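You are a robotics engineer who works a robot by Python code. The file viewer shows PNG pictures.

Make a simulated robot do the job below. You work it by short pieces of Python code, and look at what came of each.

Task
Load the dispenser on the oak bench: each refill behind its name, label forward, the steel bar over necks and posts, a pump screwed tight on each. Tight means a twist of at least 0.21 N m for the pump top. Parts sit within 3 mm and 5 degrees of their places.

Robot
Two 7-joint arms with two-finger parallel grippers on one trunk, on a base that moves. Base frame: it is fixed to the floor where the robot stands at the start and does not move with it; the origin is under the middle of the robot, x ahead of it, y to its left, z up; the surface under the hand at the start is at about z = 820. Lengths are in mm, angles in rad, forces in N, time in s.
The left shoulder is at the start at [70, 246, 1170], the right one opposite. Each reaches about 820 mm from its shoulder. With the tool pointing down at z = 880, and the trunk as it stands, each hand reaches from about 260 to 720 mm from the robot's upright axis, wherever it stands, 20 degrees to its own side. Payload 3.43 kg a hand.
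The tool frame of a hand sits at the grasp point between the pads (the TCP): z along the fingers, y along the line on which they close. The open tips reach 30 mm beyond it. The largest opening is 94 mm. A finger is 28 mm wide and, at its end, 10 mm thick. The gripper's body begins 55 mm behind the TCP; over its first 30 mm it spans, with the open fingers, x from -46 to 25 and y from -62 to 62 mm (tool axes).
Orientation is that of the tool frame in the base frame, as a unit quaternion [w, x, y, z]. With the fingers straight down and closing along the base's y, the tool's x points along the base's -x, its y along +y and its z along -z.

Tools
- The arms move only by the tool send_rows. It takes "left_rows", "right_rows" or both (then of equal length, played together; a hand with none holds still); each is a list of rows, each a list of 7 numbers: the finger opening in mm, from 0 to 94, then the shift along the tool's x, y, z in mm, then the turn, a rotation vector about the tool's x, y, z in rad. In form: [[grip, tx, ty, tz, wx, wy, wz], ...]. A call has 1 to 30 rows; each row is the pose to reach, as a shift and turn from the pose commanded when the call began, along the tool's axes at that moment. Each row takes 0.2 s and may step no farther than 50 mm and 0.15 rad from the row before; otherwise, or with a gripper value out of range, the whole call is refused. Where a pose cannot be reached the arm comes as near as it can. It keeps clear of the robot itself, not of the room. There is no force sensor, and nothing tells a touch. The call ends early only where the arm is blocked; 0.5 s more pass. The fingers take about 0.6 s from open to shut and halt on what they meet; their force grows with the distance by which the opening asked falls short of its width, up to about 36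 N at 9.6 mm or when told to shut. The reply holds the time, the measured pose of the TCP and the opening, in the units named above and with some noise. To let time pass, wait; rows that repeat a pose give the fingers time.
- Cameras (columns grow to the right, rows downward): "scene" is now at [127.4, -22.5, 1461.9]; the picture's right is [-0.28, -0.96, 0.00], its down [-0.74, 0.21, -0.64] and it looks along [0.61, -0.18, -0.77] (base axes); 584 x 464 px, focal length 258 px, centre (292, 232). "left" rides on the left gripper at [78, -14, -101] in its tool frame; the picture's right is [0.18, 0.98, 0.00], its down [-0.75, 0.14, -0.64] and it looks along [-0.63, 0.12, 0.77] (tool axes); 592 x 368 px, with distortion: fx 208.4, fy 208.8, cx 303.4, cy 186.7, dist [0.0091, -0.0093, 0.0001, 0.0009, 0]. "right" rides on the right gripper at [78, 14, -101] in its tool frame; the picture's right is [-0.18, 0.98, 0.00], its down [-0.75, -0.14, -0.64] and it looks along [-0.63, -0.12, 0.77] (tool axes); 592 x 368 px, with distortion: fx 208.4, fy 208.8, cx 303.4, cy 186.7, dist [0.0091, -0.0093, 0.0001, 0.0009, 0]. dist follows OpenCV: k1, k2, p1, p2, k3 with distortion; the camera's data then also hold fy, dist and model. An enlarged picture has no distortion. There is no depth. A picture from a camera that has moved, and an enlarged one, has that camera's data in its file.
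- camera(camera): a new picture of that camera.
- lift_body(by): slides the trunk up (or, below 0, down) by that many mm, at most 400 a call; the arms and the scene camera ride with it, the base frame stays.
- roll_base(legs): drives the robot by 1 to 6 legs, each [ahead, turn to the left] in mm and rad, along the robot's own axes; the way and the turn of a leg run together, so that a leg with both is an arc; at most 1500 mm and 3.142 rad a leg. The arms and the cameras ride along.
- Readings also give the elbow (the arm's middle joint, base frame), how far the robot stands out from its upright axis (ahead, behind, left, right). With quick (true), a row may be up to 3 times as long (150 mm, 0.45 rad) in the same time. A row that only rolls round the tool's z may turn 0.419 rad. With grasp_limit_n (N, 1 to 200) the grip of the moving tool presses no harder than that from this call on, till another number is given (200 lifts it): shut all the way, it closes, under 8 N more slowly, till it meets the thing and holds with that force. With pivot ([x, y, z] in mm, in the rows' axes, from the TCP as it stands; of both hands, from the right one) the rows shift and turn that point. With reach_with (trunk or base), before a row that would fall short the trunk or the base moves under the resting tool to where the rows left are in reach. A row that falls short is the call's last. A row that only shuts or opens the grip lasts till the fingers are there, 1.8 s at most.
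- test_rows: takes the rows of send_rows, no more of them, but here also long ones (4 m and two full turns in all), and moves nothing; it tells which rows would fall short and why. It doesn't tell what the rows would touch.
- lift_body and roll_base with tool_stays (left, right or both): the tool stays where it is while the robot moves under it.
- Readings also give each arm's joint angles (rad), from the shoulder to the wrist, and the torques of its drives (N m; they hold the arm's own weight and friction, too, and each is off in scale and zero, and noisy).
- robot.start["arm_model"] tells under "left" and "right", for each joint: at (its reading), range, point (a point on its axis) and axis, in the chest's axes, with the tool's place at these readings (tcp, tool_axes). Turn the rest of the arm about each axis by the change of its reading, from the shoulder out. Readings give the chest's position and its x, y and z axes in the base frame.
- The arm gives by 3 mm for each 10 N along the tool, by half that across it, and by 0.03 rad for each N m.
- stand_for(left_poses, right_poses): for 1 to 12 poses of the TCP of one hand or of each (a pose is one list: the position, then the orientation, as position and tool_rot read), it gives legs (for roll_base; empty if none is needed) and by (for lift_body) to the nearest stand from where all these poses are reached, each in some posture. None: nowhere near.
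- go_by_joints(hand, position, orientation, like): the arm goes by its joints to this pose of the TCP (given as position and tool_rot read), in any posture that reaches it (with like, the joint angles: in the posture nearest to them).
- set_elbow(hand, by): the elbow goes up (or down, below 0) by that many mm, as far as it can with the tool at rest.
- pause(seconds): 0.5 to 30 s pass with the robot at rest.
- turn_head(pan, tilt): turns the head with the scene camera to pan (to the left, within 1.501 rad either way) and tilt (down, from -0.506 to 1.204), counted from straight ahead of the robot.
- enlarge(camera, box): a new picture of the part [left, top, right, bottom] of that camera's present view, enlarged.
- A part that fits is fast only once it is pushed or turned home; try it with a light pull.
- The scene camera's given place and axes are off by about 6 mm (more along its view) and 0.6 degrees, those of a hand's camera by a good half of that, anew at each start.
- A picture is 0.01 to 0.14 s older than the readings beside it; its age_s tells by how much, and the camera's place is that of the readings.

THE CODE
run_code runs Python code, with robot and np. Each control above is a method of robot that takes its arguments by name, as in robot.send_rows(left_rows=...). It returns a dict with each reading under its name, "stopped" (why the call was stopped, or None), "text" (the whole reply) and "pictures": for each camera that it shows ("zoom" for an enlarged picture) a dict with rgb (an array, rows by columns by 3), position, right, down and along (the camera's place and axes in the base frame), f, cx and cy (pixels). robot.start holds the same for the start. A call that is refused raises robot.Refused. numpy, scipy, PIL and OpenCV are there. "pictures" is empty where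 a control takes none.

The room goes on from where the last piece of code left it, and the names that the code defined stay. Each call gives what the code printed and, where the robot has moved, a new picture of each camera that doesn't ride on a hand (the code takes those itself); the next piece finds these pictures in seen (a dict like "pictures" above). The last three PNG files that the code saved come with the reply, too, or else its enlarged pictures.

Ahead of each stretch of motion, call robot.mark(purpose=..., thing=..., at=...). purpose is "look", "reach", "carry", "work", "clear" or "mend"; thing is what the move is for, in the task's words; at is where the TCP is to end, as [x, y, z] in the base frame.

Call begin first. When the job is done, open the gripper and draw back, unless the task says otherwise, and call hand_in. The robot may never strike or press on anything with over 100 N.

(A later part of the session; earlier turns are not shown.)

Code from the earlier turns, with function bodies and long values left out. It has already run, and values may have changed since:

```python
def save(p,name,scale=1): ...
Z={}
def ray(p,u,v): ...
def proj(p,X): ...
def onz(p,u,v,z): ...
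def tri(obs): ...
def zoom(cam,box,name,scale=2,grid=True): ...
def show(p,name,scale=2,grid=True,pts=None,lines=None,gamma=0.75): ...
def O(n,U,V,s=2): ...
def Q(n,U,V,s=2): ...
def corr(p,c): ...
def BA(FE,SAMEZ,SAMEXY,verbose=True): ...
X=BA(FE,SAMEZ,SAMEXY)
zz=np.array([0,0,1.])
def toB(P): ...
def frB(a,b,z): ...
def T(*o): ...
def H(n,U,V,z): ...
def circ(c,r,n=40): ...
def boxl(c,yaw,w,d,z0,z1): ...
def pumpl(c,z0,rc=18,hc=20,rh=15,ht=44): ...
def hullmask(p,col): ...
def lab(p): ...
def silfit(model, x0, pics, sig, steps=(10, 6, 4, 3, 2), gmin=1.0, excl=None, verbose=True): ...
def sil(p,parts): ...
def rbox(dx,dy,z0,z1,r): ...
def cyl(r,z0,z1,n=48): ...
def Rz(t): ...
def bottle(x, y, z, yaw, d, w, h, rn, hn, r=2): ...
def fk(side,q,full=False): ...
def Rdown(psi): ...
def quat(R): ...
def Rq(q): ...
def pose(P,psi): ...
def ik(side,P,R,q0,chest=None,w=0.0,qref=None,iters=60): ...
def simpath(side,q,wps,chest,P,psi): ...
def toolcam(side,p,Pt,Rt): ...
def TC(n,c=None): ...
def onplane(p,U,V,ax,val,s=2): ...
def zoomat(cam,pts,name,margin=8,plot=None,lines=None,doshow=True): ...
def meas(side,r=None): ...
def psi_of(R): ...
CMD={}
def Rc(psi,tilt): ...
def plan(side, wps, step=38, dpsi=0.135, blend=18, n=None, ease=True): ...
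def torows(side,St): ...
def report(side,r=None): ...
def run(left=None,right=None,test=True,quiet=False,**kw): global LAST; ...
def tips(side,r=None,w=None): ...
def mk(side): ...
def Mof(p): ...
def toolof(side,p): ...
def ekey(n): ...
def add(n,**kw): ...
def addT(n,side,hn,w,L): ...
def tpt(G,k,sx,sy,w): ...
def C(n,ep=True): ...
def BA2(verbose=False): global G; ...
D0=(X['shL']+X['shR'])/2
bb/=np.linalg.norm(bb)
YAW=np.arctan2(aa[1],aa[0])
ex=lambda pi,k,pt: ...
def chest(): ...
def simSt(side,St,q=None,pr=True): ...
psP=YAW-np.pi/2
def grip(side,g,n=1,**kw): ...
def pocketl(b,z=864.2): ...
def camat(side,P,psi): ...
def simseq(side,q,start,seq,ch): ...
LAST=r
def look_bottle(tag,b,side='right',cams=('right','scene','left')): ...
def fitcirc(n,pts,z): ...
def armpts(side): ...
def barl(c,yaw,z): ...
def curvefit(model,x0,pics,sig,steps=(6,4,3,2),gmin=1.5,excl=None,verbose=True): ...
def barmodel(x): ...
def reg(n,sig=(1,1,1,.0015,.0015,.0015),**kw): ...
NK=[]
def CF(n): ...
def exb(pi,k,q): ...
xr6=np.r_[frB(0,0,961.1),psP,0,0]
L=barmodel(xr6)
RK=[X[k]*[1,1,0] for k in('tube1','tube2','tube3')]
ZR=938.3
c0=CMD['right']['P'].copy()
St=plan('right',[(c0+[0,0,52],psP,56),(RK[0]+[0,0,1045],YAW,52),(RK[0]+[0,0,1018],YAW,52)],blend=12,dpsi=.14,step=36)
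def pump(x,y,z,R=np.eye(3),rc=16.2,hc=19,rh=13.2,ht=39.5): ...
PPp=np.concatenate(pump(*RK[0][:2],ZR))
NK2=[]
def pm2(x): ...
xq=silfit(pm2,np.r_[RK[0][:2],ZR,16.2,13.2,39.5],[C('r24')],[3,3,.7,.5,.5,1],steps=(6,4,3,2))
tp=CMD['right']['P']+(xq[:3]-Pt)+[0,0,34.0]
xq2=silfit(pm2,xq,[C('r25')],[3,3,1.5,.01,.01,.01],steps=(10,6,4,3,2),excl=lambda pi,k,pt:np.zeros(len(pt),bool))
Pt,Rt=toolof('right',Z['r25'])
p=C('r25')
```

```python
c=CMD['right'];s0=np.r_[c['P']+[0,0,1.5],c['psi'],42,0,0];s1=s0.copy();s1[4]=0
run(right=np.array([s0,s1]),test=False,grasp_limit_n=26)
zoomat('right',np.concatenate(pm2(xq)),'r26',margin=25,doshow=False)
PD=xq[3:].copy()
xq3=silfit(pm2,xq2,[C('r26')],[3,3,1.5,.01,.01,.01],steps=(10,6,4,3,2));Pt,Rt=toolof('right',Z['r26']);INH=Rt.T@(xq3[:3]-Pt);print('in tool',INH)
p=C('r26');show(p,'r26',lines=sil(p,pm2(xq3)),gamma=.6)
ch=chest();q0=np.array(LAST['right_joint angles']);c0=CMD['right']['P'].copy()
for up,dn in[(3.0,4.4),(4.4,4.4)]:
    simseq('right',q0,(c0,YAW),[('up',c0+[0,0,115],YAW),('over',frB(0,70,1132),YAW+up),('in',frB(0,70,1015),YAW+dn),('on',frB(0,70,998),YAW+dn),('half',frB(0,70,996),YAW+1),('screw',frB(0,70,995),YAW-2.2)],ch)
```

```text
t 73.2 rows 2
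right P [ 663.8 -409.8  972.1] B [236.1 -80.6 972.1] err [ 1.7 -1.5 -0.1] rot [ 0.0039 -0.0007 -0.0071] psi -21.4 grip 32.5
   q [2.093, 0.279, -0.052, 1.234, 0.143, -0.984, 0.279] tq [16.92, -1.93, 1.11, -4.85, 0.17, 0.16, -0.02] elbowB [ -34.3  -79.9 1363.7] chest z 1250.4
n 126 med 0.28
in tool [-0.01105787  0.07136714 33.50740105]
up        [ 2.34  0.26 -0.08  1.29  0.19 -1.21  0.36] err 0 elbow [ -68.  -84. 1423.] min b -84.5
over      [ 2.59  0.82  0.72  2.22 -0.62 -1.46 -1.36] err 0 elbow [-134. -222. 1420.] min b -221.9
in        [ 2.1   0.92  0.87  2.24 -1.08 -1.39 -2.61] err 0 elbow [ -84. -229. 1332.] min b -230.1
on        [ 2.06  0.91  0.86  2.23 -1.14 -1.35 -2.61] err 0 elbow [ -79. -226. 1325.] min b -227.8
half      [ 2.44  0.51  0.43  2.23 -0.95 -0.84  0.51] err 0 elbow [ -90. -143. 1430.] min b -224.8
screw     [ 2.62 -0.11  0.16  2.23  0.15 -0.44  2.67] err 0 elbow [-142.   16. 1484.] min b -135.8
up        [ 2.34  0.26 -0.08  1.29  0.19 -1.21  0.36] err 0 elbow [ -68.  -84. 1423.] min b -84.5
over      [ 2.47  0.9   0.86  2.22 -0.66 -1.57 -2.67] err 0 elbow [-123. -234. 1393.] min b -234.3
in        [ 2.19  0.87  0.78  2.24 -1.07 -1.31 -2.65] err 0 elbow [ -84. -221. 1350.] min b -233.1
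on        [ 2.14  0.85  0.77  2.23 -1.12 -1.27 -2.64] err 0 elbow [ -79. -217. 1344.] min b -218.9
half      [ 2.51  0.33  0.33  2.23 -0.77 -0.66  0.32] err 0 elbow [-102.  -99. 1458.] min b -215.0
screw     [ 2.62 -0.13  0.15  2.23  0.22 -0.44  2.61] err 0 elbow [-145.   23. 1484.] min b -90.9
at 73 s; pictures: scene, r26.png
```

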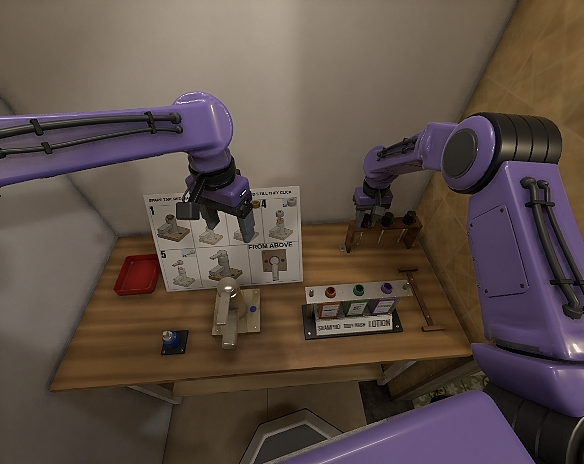

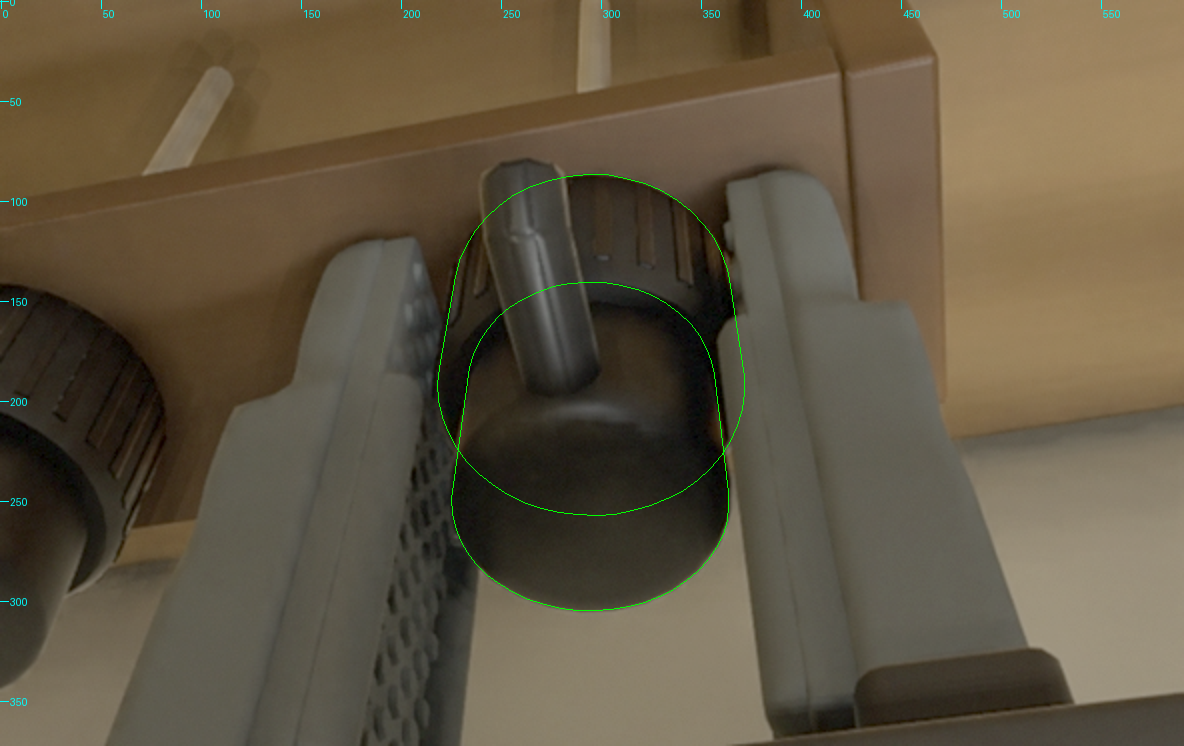

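```python
robot.mark(purpose='carry',thing='pump for the shampoo',at=[float(NK2[0][0]),float(NK2[0][1]),1000])
N0=NK2[0]*[1,1,0]
St=plan('right',[(c0+[0,0,122],YAW,0),(frB(150,-25,1135),YAW+1.0,0),(N0+frB(-1,-0.5,1133)-D0,YAW+2.8,0)],blend=8,step=30,dpsi=.14)
simSt('right',St);print(np.array([np.r_[toB(s[:3]),np.degrees(s[3])] for s in St]).round(0)[:12],len(St))
run(right=St)
def look_pump(tag,cams=('right','scene','left'),inh=None,full=True,extra=None):
    P,R=meas('right');c=P+R@(INH if inh is None else inh);parts=pump(*c,rc=PD[0],rh=PD[1],ht=PD[2])
    for cam in cams:
        n=cam[0]+tag;pts=np.concatenate(parts if full else parts[:2])
        if extra is not None: pts=np.r_[pts,extra]
        zoomat(cam,pts,n,margin=10,doshow=False);p=C(n) if cam=='right' else CF(n)
        show(p,n,lines=sil(p,parts)+[circ(k,9.35) for k in NK2],gamma=.65)
    return c
c=look_pump('27',extra=circ(NK2[0],15))
```

```text
q end [ 2.58  0.84  0.74  2.23 -0.62 -1.48 -1.15] maxerr 0.0 elbow b range -224.7 -81.0 end [-133.7 -224.6 1416.1] j1max 2.73
[[ 234.  -80.  982.  -21.]
 [ 234.  -80. 1001.  -21.]
 [ 234.  -80. 1030.  -21.]
 [ 234.  -80. 1059.  -21.]
 [ 234.  -80. 1087.  -21.]
 [ 225.  -74. 1098.  -15.]
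 [ 214.  -67. 1104.   -7.]
 [ 203.  -59. 1110.    0.]
 [ 191.  -52. 1115.    8.]
 [ 180.  -45. 1120.   16.]
 [ 169.  -37. 1126.   24.]
 [ 157.  -30. 1132.   31.]] 27
t 79.3 rows 27
right P [ 497.6 -184.9 1133.4] B [   0.3   69.7 1133.4] err [ 1.1 -0.1  0.4] rot [ 0.0031 -0.0033 -0.0046] psi 139.1 grip 32.0
   q [2.754, 0.672, 0.553, 2.222, -0.525, -1.292, -1.321] tq [10.22, -2.66, 7.31, -3.61, 0.22, 0.1, 0.01] elbowB [-153.5 -195.7 1456. ] chest z 1250.2
at 79 s; pictures: scene, r27.png, s27.png, l27.png
```

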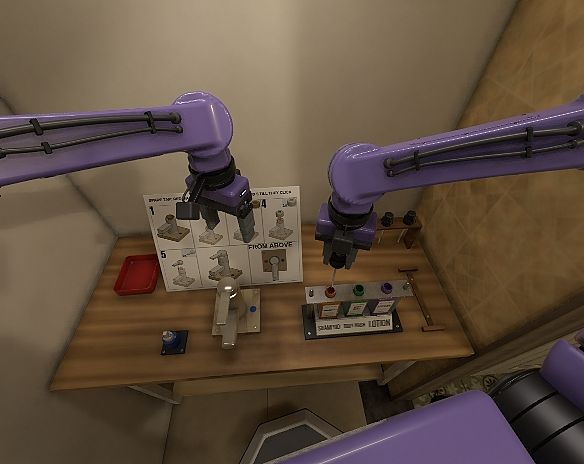

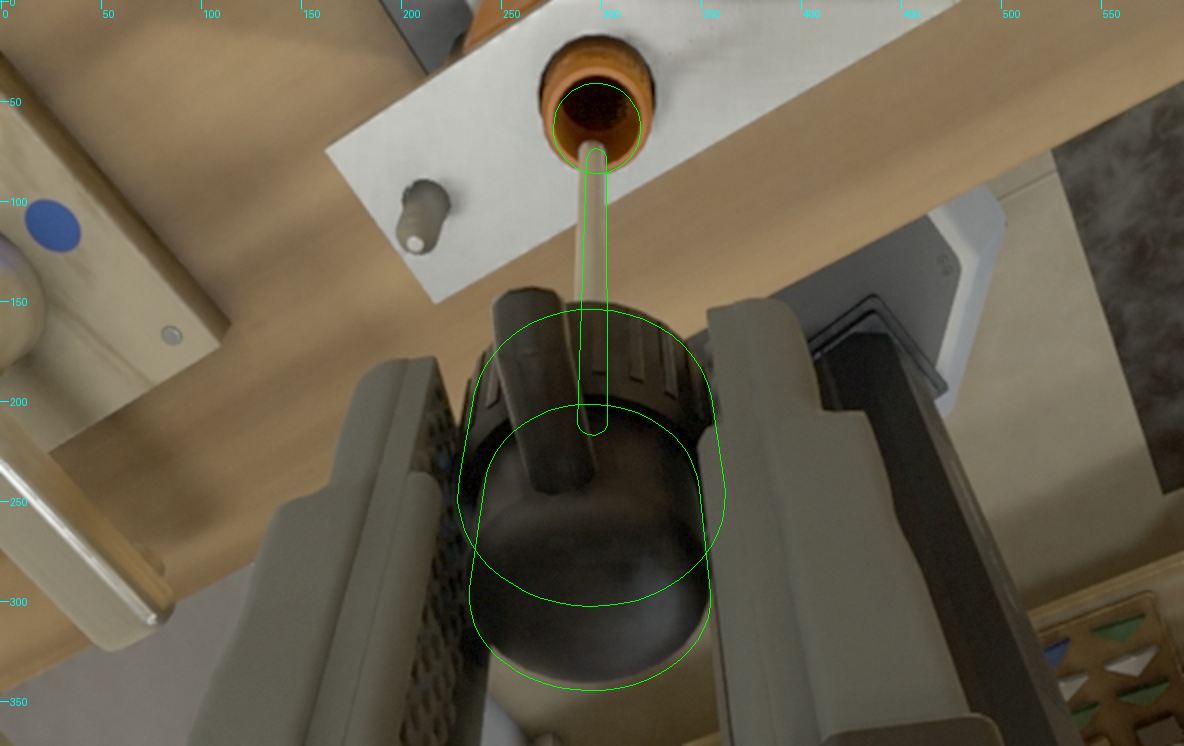

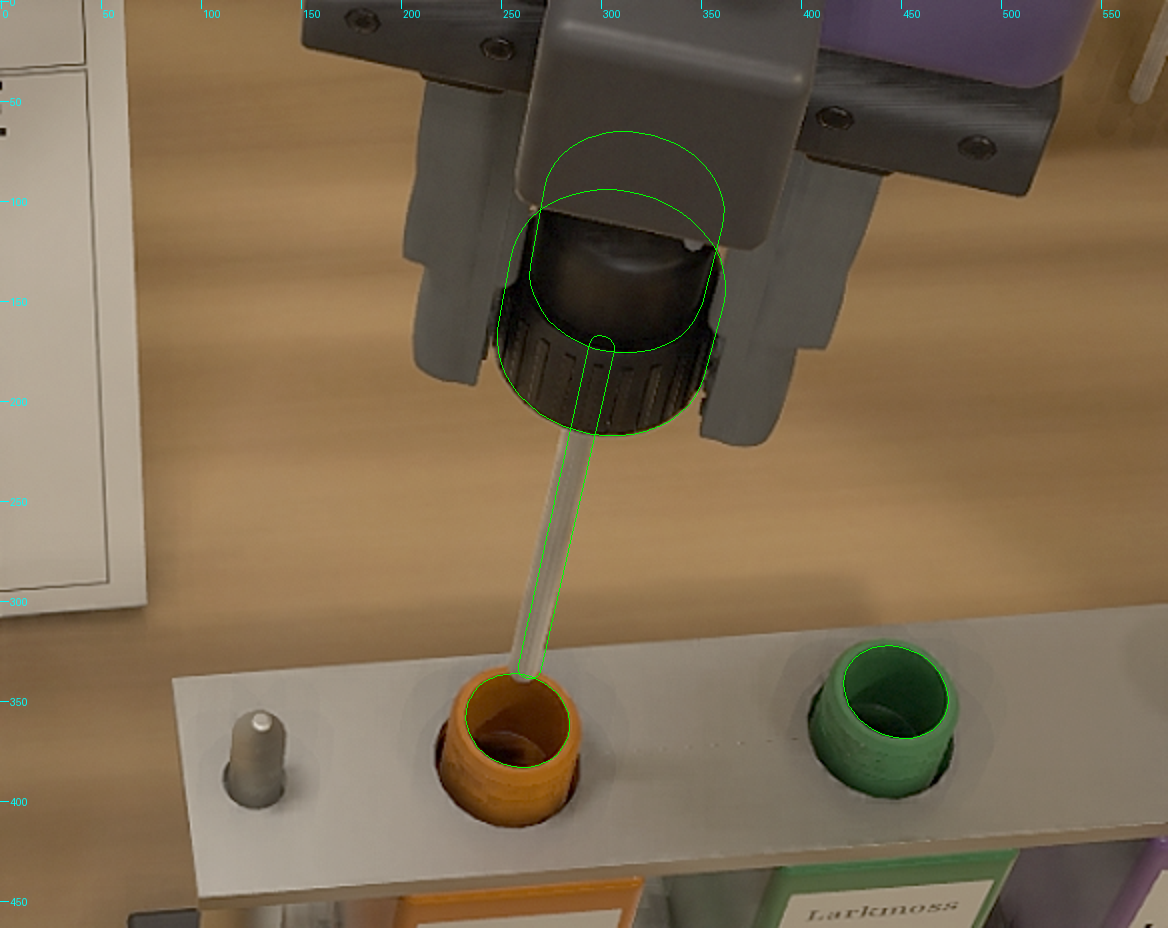

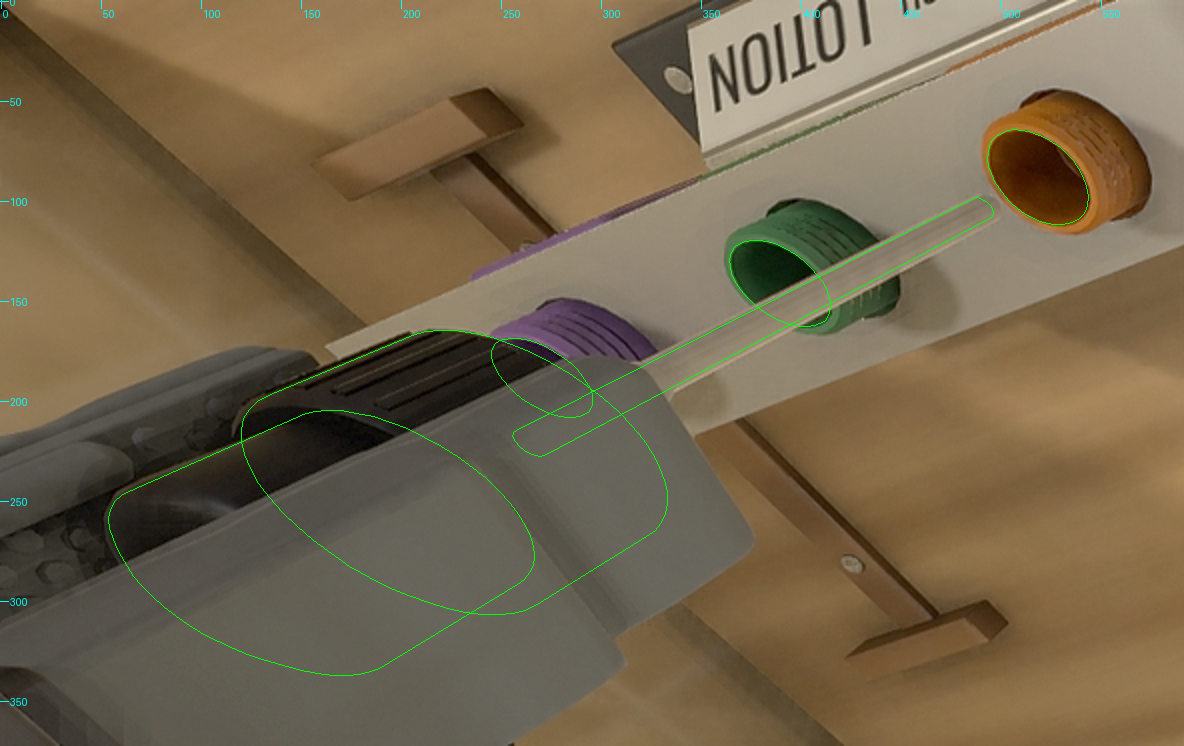

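```python
c1=CMD['right']['P'].copy();c1[2]=1015
St=plan('right',[(c1,YAW+4.4,0)],step=14,dpsi=.14);simSt('right',St)
run(right=St)
c=look_pump('28',full=False,extra=circ(NK2[0]-[0,0,17],18))
print([l for l in LAST['text'].split('\n') if 'allow' in l])
```

```text
q end [ 2.16  0.89  0.81  2.24 -1.07 -1.34 -2.63] maxerr 0.0 elbow b range -225.2 -206.1 end [ -84.6 -225.1 1342.9] j1max 2.7
t 82.7 rows 14
right P [ 499.4 -183.3 1015.1] B [   1.4   71.8 1015.1] err [2.9 1.5 0.1] rot [ 0.0027 -0.0009 -0.0045] psi -129.2 grip 32.0
   q [2.22, 0.84, 0.738, 2.241, -1.059, -1.265, -2.663] tq [11.38, -1.99, 8.53, -0.56, 0.18, 0.15, -0.1] elbowB [ -85.1 -213.2 1360.8] chest z 1250.5
["right joints allow a turn about the tool's z of: [6.283, -0.349]"]
at 83 s; pictures: scene, r28.png, s28.png, l28.png
```

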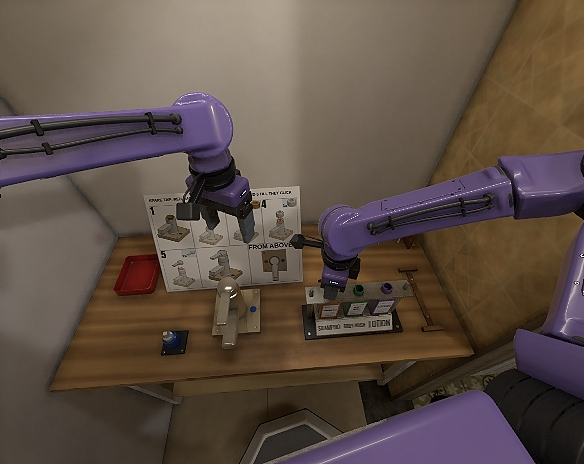

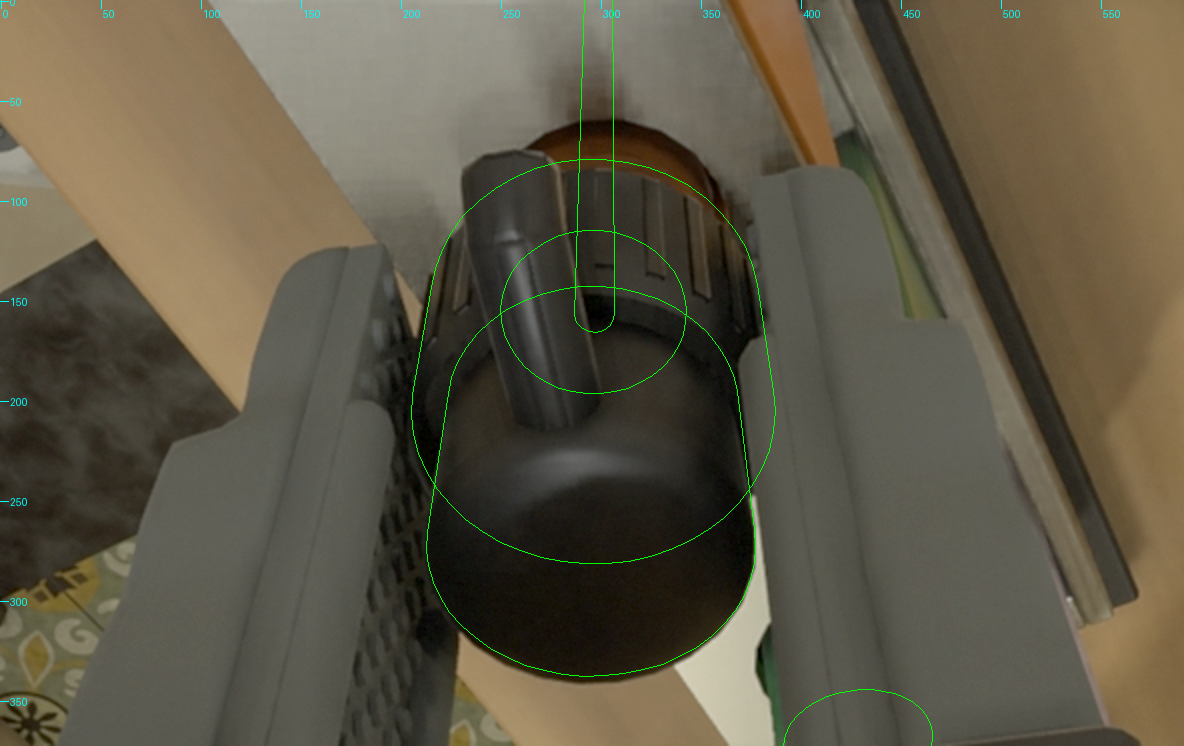

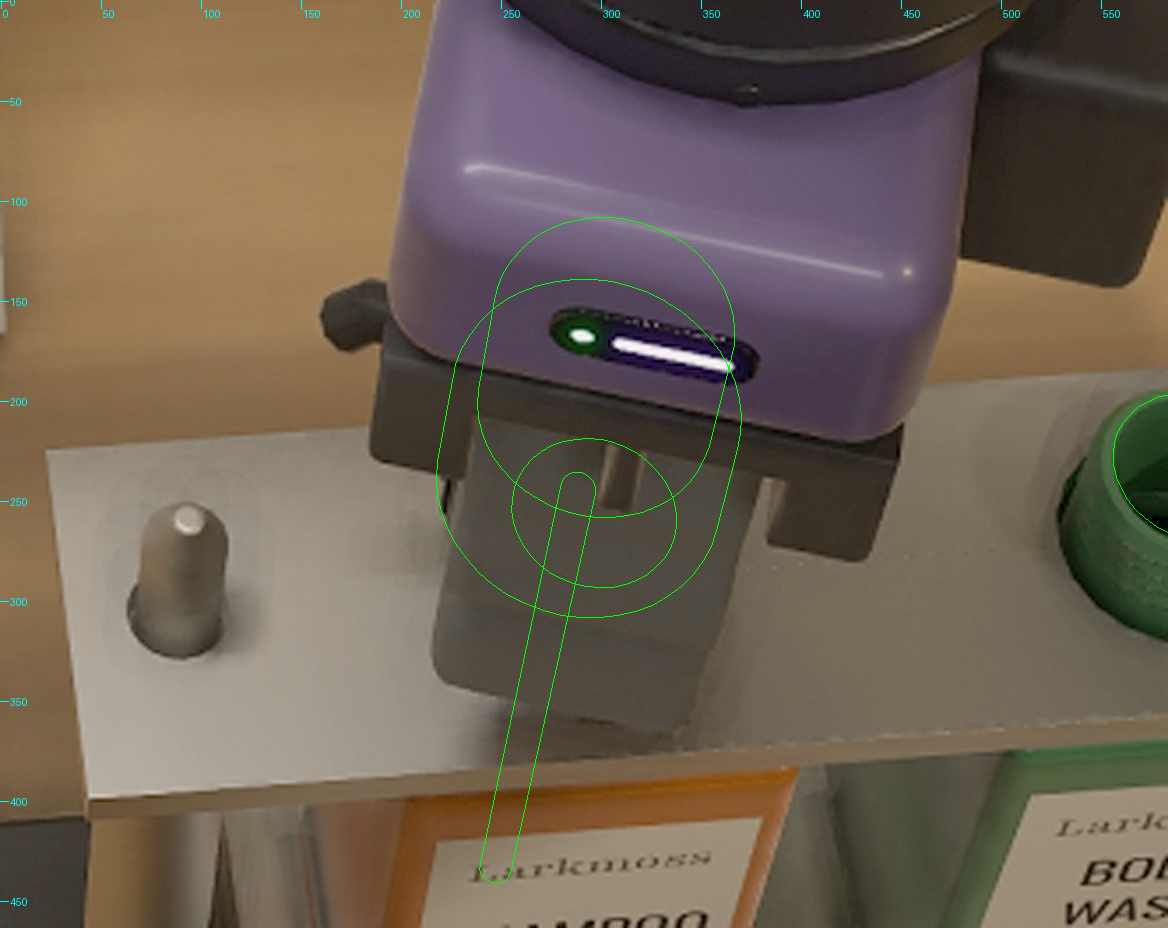

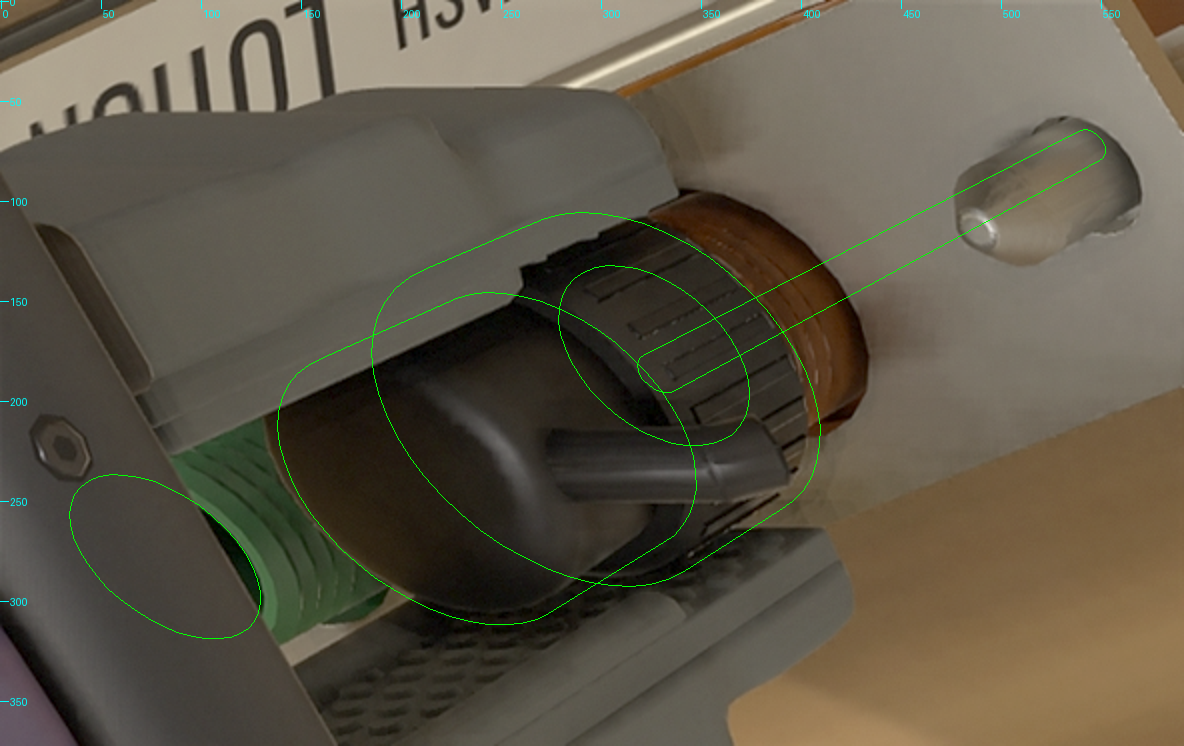

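```python
def hole_rel(n,b):
    p=C(n);Pt,Rt=toolof('right',Z[n]);c=Pt+Rt@INH
    def ex(pi,k,q):
        w=np.array([toolcam(0,dict(position=v,right=zz,down=zz,along=zz),Pt,Rt)['position'] for v in circ(frB(0,b,961.1),13.4,120)])
        return ~((w[:,0]>7.5)&(w[:,1]>-3.5))
    x=curvefit(lambda x:[circ([x[0],x[1],961.1],13.4,120)],frB(0,b,0)[:2],[p],[2,2],steps=(8,6,4,3),excl=ex)
    show(p,n,lines=[circ([x[0],x[1],961.1],13.4)],gamma=.65)
    print('pump - hole (a,b)',(toB(c)-toB([x[0],x[1],0]))[:2])
hole_rel('r28',70.1)
def pumpfit(n,c,ex=None):
    x=silfit(lambda x:pump(*x,rc=PD[0],rh=PD[1],ht=PD[2])[:2],c,[CF(n)],[1.5,1.5,1.5],steps=(10,6,4,3),excl=ex);print('pump B',toB(x));return x
x=pumpfit('l28',c)
show(CF('l28'),'l28',lines=sil(CF('l28'),pump(*x,rc=PD[0],rh=PD[1],ht=PD[2])[:2]),gamma=.65)
```

```text
n 23 med 0.25
pump - hole (a,b) [-0.4  1.7]
n 124 med 0.72
pump B [  0.2  71.7 981.8]
at 83 s; pictures: r28.png, l28.png
```

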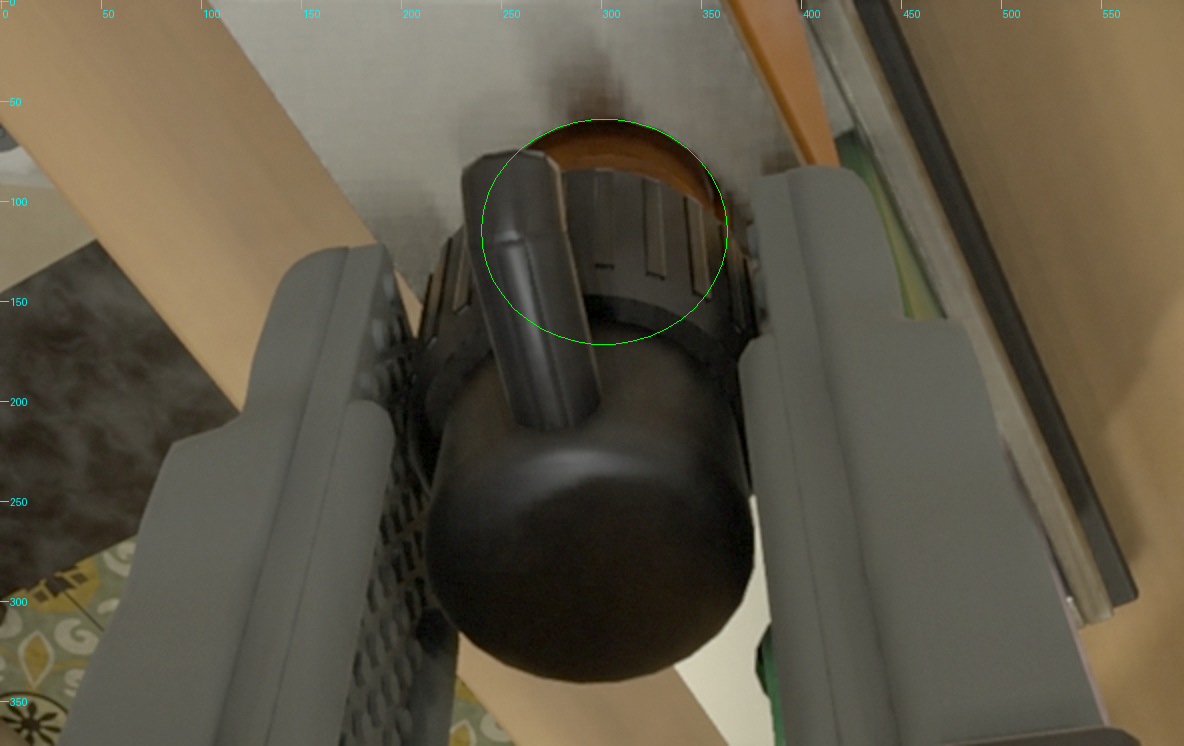

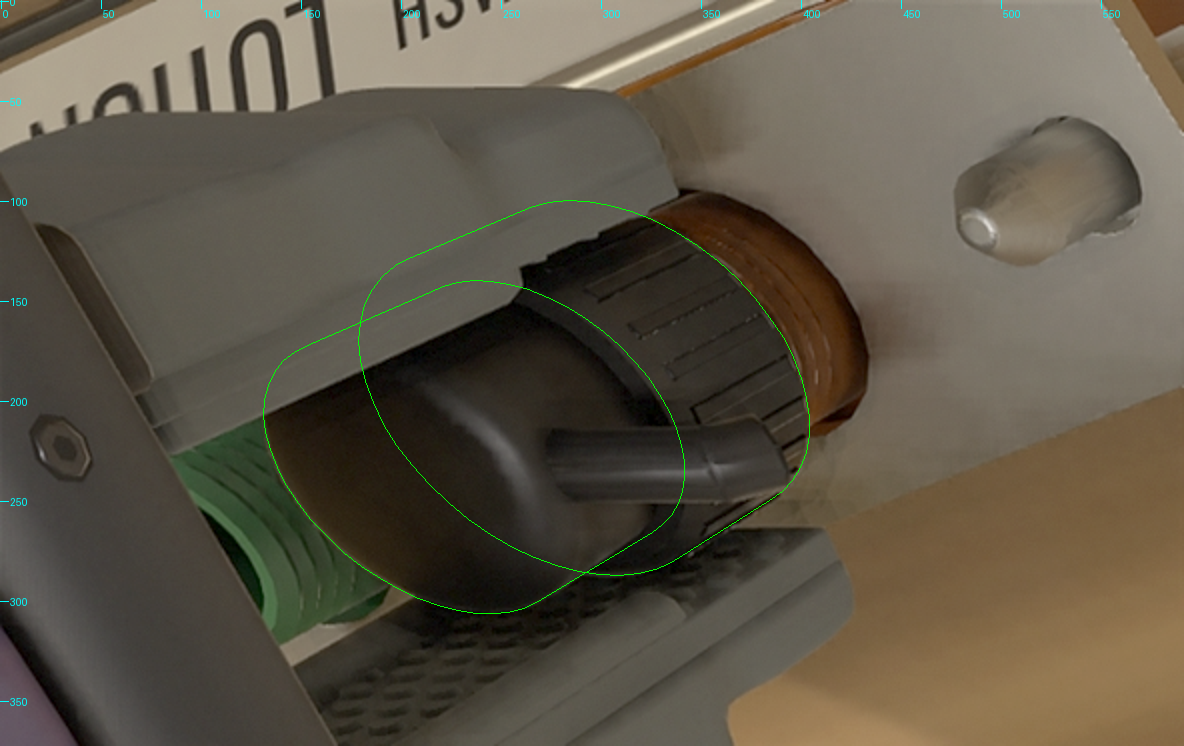

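```python
c1=CMD['right']['P']-1.4*bb;c2=c1.copy();c1[2]=1013;c2[2]=1003
run(right=plan('right',[(c1,None,0),(c2,None,0)],step=4,blend=0))
def look_left(tag,k):
    P,R=meas('right');c=P+R@INH;n='l'+tag
    zoomat('left',np.r_[circ(NK2[k]-[0,0,17],22),circ(NK2[k]+[0,0,42],22)],n,margin=4,doshow=False)
    x=pumpfit(n,c);show(CF(n),n,lines=sil(CF(n),pump(*x,rc=PD[0],rh=PD[1],ht=PD[2])[:2]),gamma=.65);return x
def inhand(tag):
    P,R=meas('right');c=P+R@INH;n='r'+tag
    zoomat('right',np.concatenate(pump(*c)[:2]),n,margin=25,doshow=False);Pt,Rt=toolof('right',Z[n])
    x=silfit(lambda x:pump(*x,rc=PD[0],rh=PD[1],ht=PD[2])[:2],Pt+Rt@INH,[C(n)],[1,1,2],steps=(8,6,4,3),verbose=False);print('in hand',(Rt.T@(x-Pt)).round(1),'tool z',Pt[2].round(1))
    show(C(n),n,lines=sil(C(n),pump(*x,rc=PD[0],rh=PD[1],ht=PD[2])[:2]),gamma=.65)
look_left('29',0);inhand('29')
```

```text
t 84.2 rows 6
right P [ 496.9 -184.3 1010.3] B [  -0.5   70.  1010.3] err [0.9 1.8 7.3] rot [-0.0011 -0.0116 -0.0027] psi -129.1 grip 32.3
   q [2.211, 0.841, 0.728, 2.243, -1.091, -1.25, -2.658] tq [6.6, -3.01, 4.02, 0.44, 0.27, 0.86, 0.04] elbowB [ -84.6 -214.5 1358.2] chest z 1251.7
n 127 med 0.61
pump B [  0.2  71.6 979.3]
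in hand [ 0.9 -0.2 31.5] tool z 1010.6
at 84 s; pictures: scene, l29.png, r29.png
```

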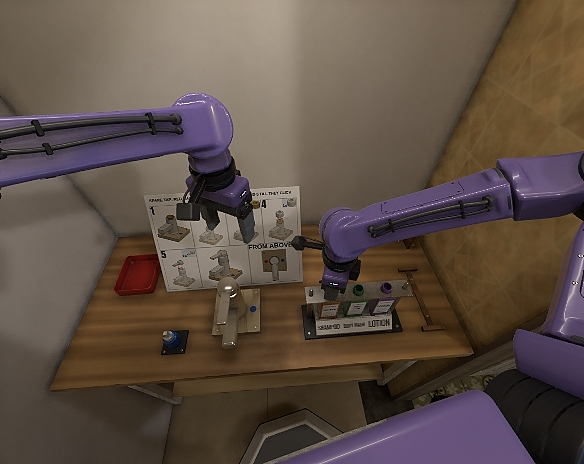

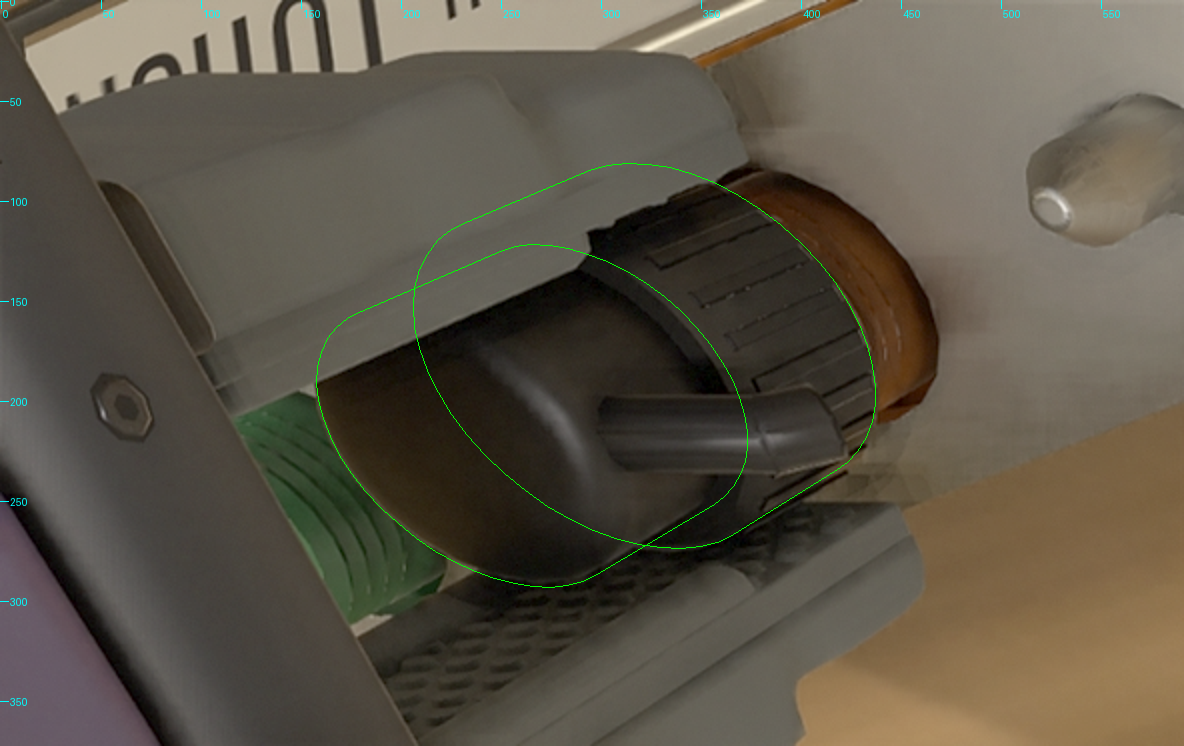

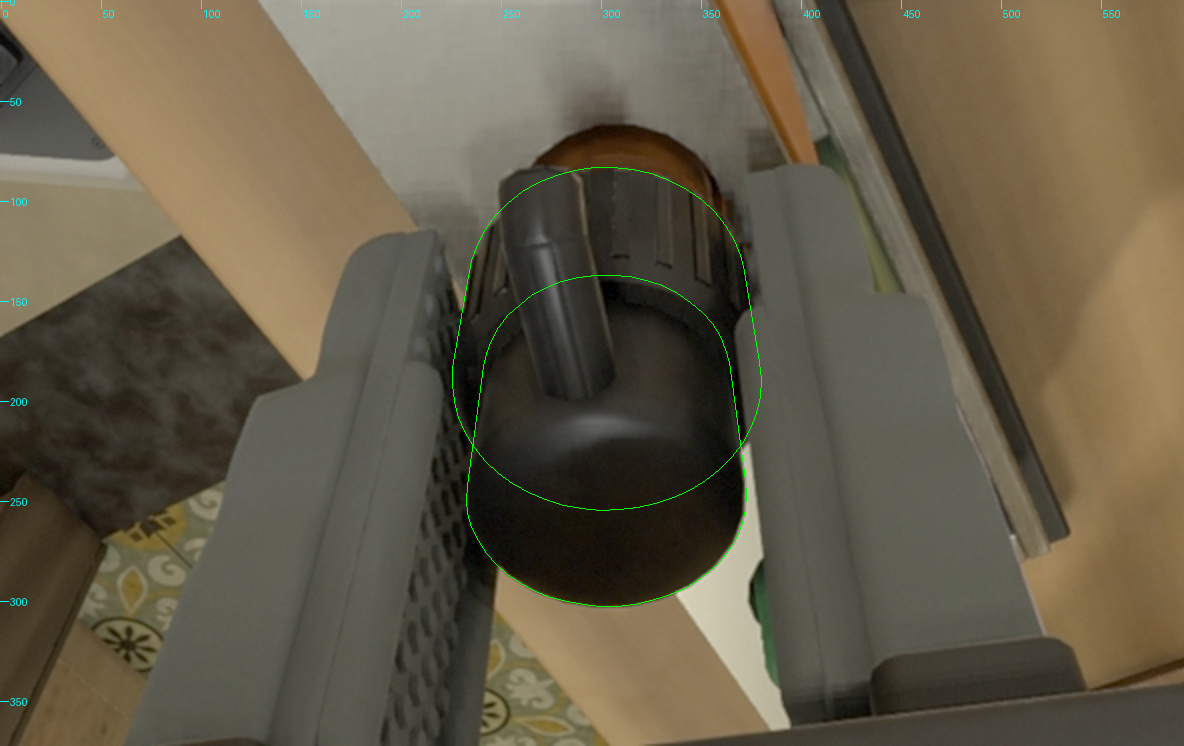

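```python
robot.mark(purpose='work',thing='pump on the shampoo',at=[float(NK2[0][0]),float(NK2[0][1]),1000])
c1=CMD['right']['P'].copy();ps0=CMD['right']['psi'];c1[2]=1006.5;c2=c1.copy();c2[2]=1005.5
St=plan('right',[(c1,ps0-.15,0),(c2,ps0-1.9,0)],dpsi=.14,blend=0)
run(right=St)
look_left('30',0);inhand('30')
zoomat('scene',np.r_[circ(NK2[0]-[0,0,17],22),circ(NK2[0]+[0,0,42],22)],'s30',margin=6,doshow=False);show(CF('s30'),'s30',gamma=.65,lines=[circ(NK2[0],16.0),circ(NK2[0]+[0,0,19],16.0)])
```

```text
t 87.9 rows 16
right P [ 497.8 -185.2 1004.6] B [   0.6   69.5 1004.6] err [ 1.8  0.9 -0.9] rot [0.0027 0.0008 0.0025] psi 122.4 grip 32.3
   q [2.429, 0.597, 0.48, 2.236, -0.956, -0.946, -0.949] tq [12.03, -2.07, 6.26, -1.68, 0.17, 0.11, -0.01] elbowB [ -90.3 -167.1 1416.4] chest z 1248.0
n 103 med 0.77
pump B [ -0.1  66.  968.3]
in hand [ 1.2  0.  30.7] tool z 1006.2
at 88 s; pictures: scene, l30.png, r30.png, s30.png
```

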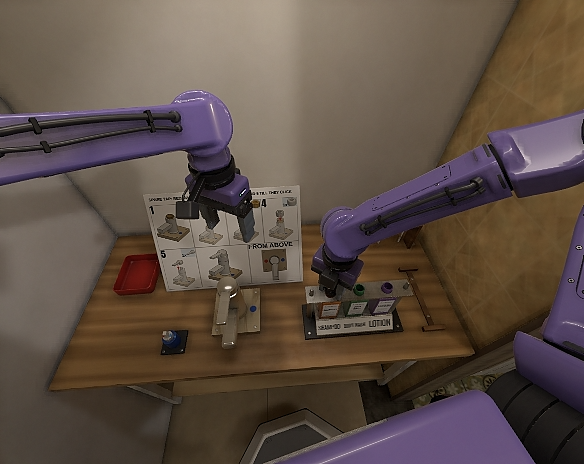

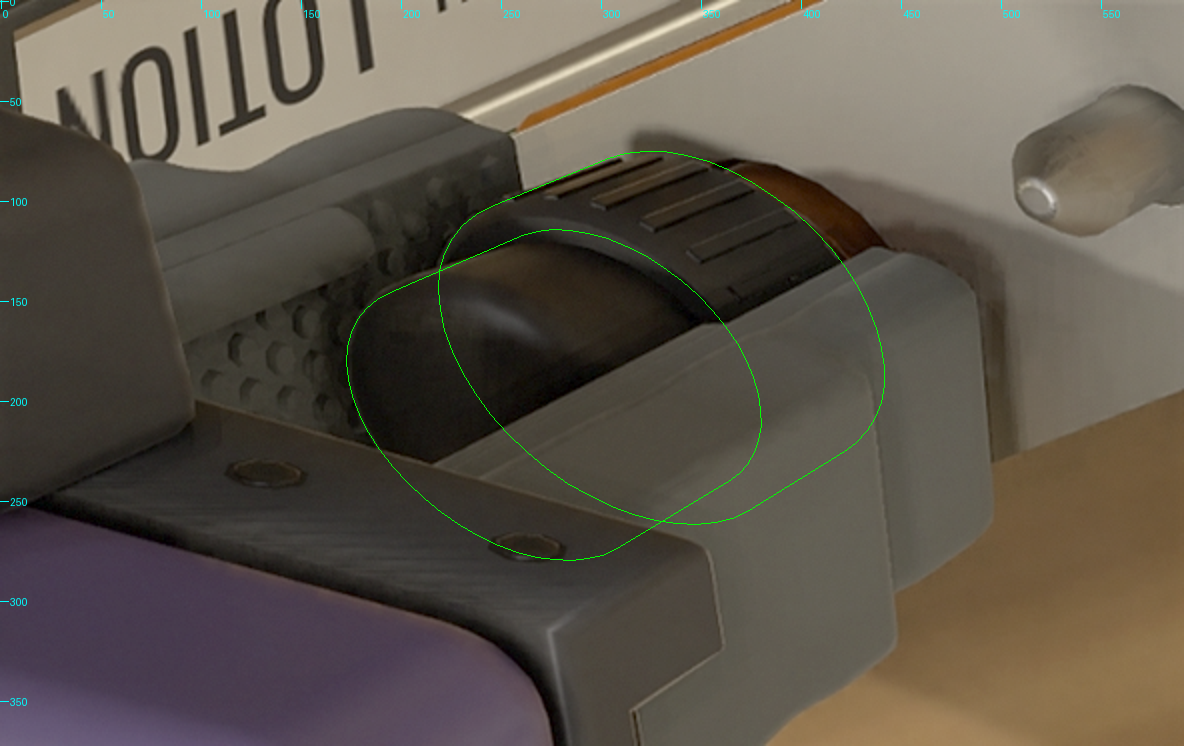

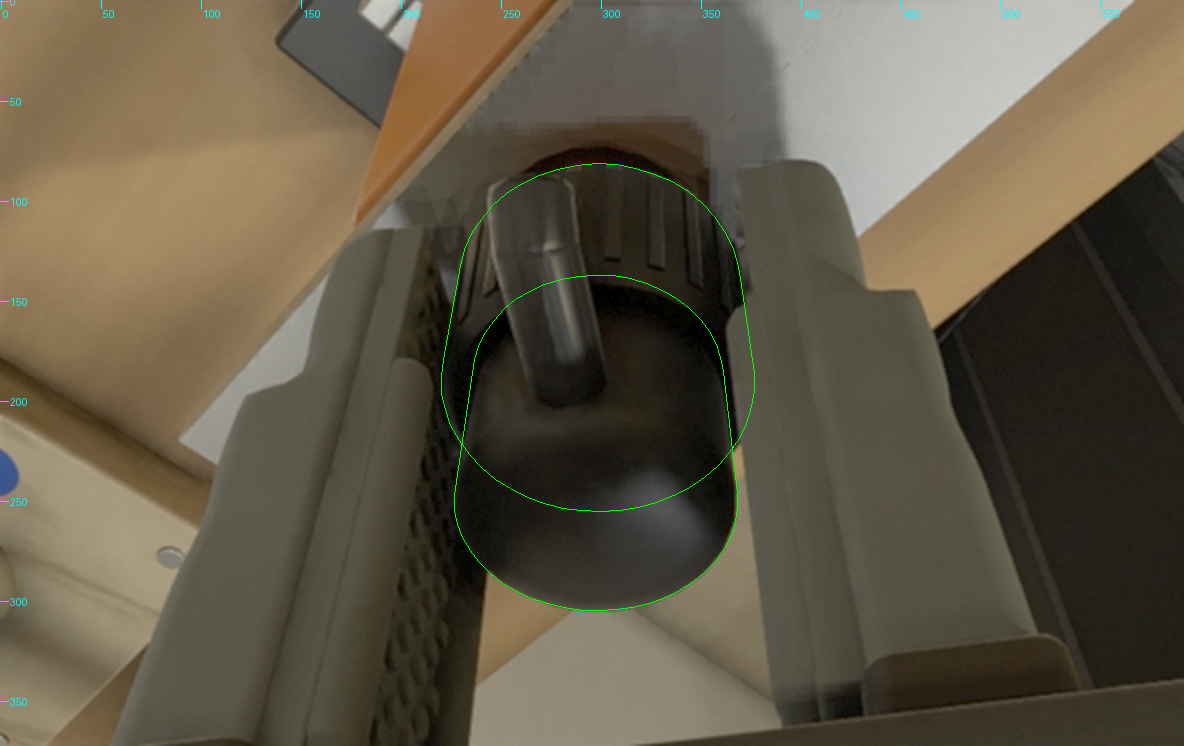

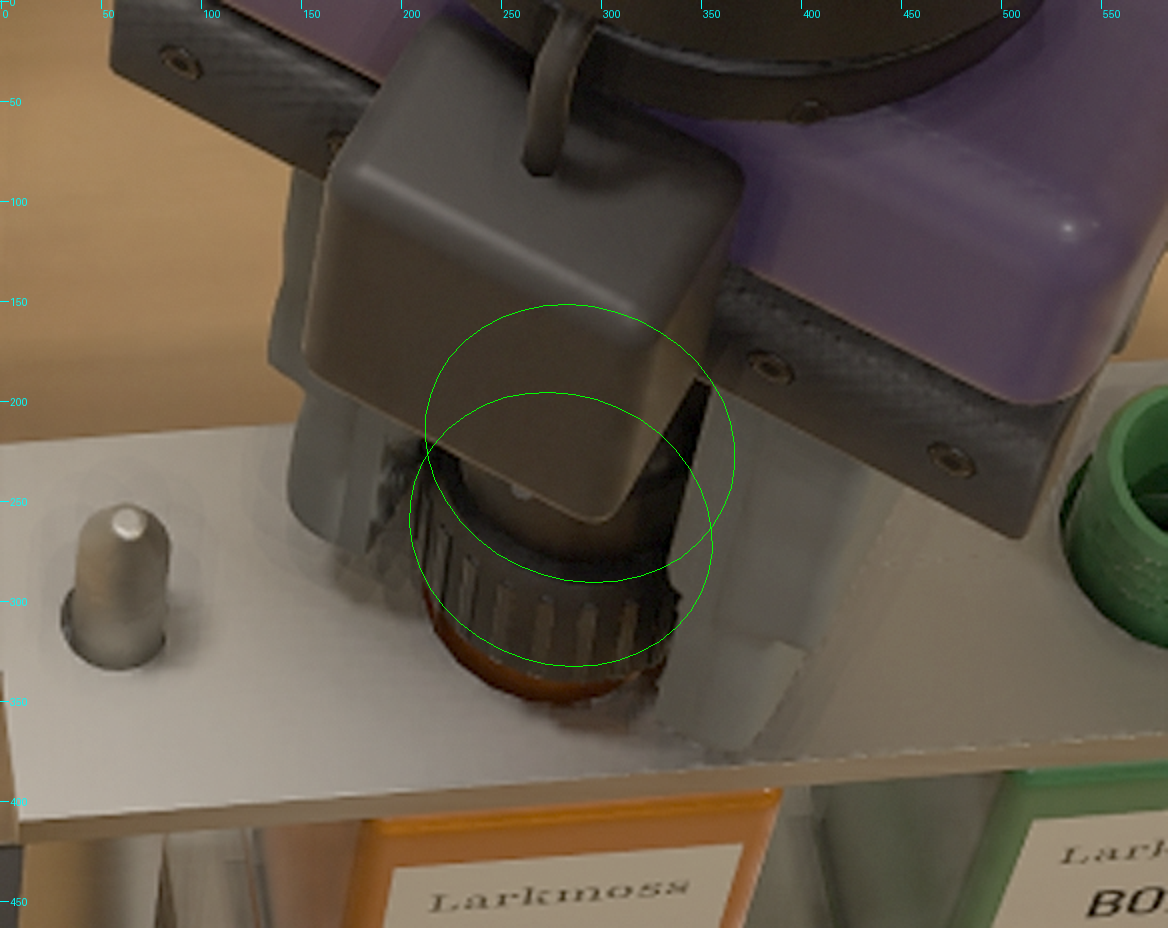

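```python
c1=CMD['right']['P'].copy();c1[2]=999
run(right=plan('right',[(c1,CMD['right']['psi']-.2,0)],step=3))
def look_scene(tag,k,zs=None):
    n='s'+tag;zoomat('scene',np.r_[circ(NK2[k]-[0,0,17],22),circ(NK2[k]+[0,0,42],22)],n,margin=4,doshow=False)
    zs=zs or [971,966,961.1];show(CF(n),n,gamma=.65,lines=[circ(NK2[k]*[1,1,0]+[0,0,z],16.0)[14:27] for z in zs])
def look_l(tag,k,zs=None):
    n='l'+tag;zoomat('left',np.r_[circ(NK2[k]-[0,0,17],22),circ(NK2[k]+[0,0,42],22)],n,margin=4,doshow=False)
    zs=zs or [971,966,961.1];show(CF(n),n,gamma=.65,lines=[circ(NK2[k]*[1,1,0]+[0,0,z],16.0)[2:15] for z in zs])
look_scene('31',0);look_l('31',0)
```

```text
t 89.3 rows 5
right P [ 496.7 -184.5 1003.7] B [  -0.7   69.7 1003.7] err [0.7 1.6 4.7] rot [ 0.0005 -0.0028  0.0003] psi 110.8 grip 32.2
   q [2.449, 0.546, 0.447, 2.234, -0.939, -0.887, -0.782] tq [8.86, -2.31, 4.08, -0.58, 0.23, 0.54, 0.04] elbowB [ -92.8 -154.  1424.4] chest z 1248.5
at 89 s; pictures: scene, s31.png, l31.png
```

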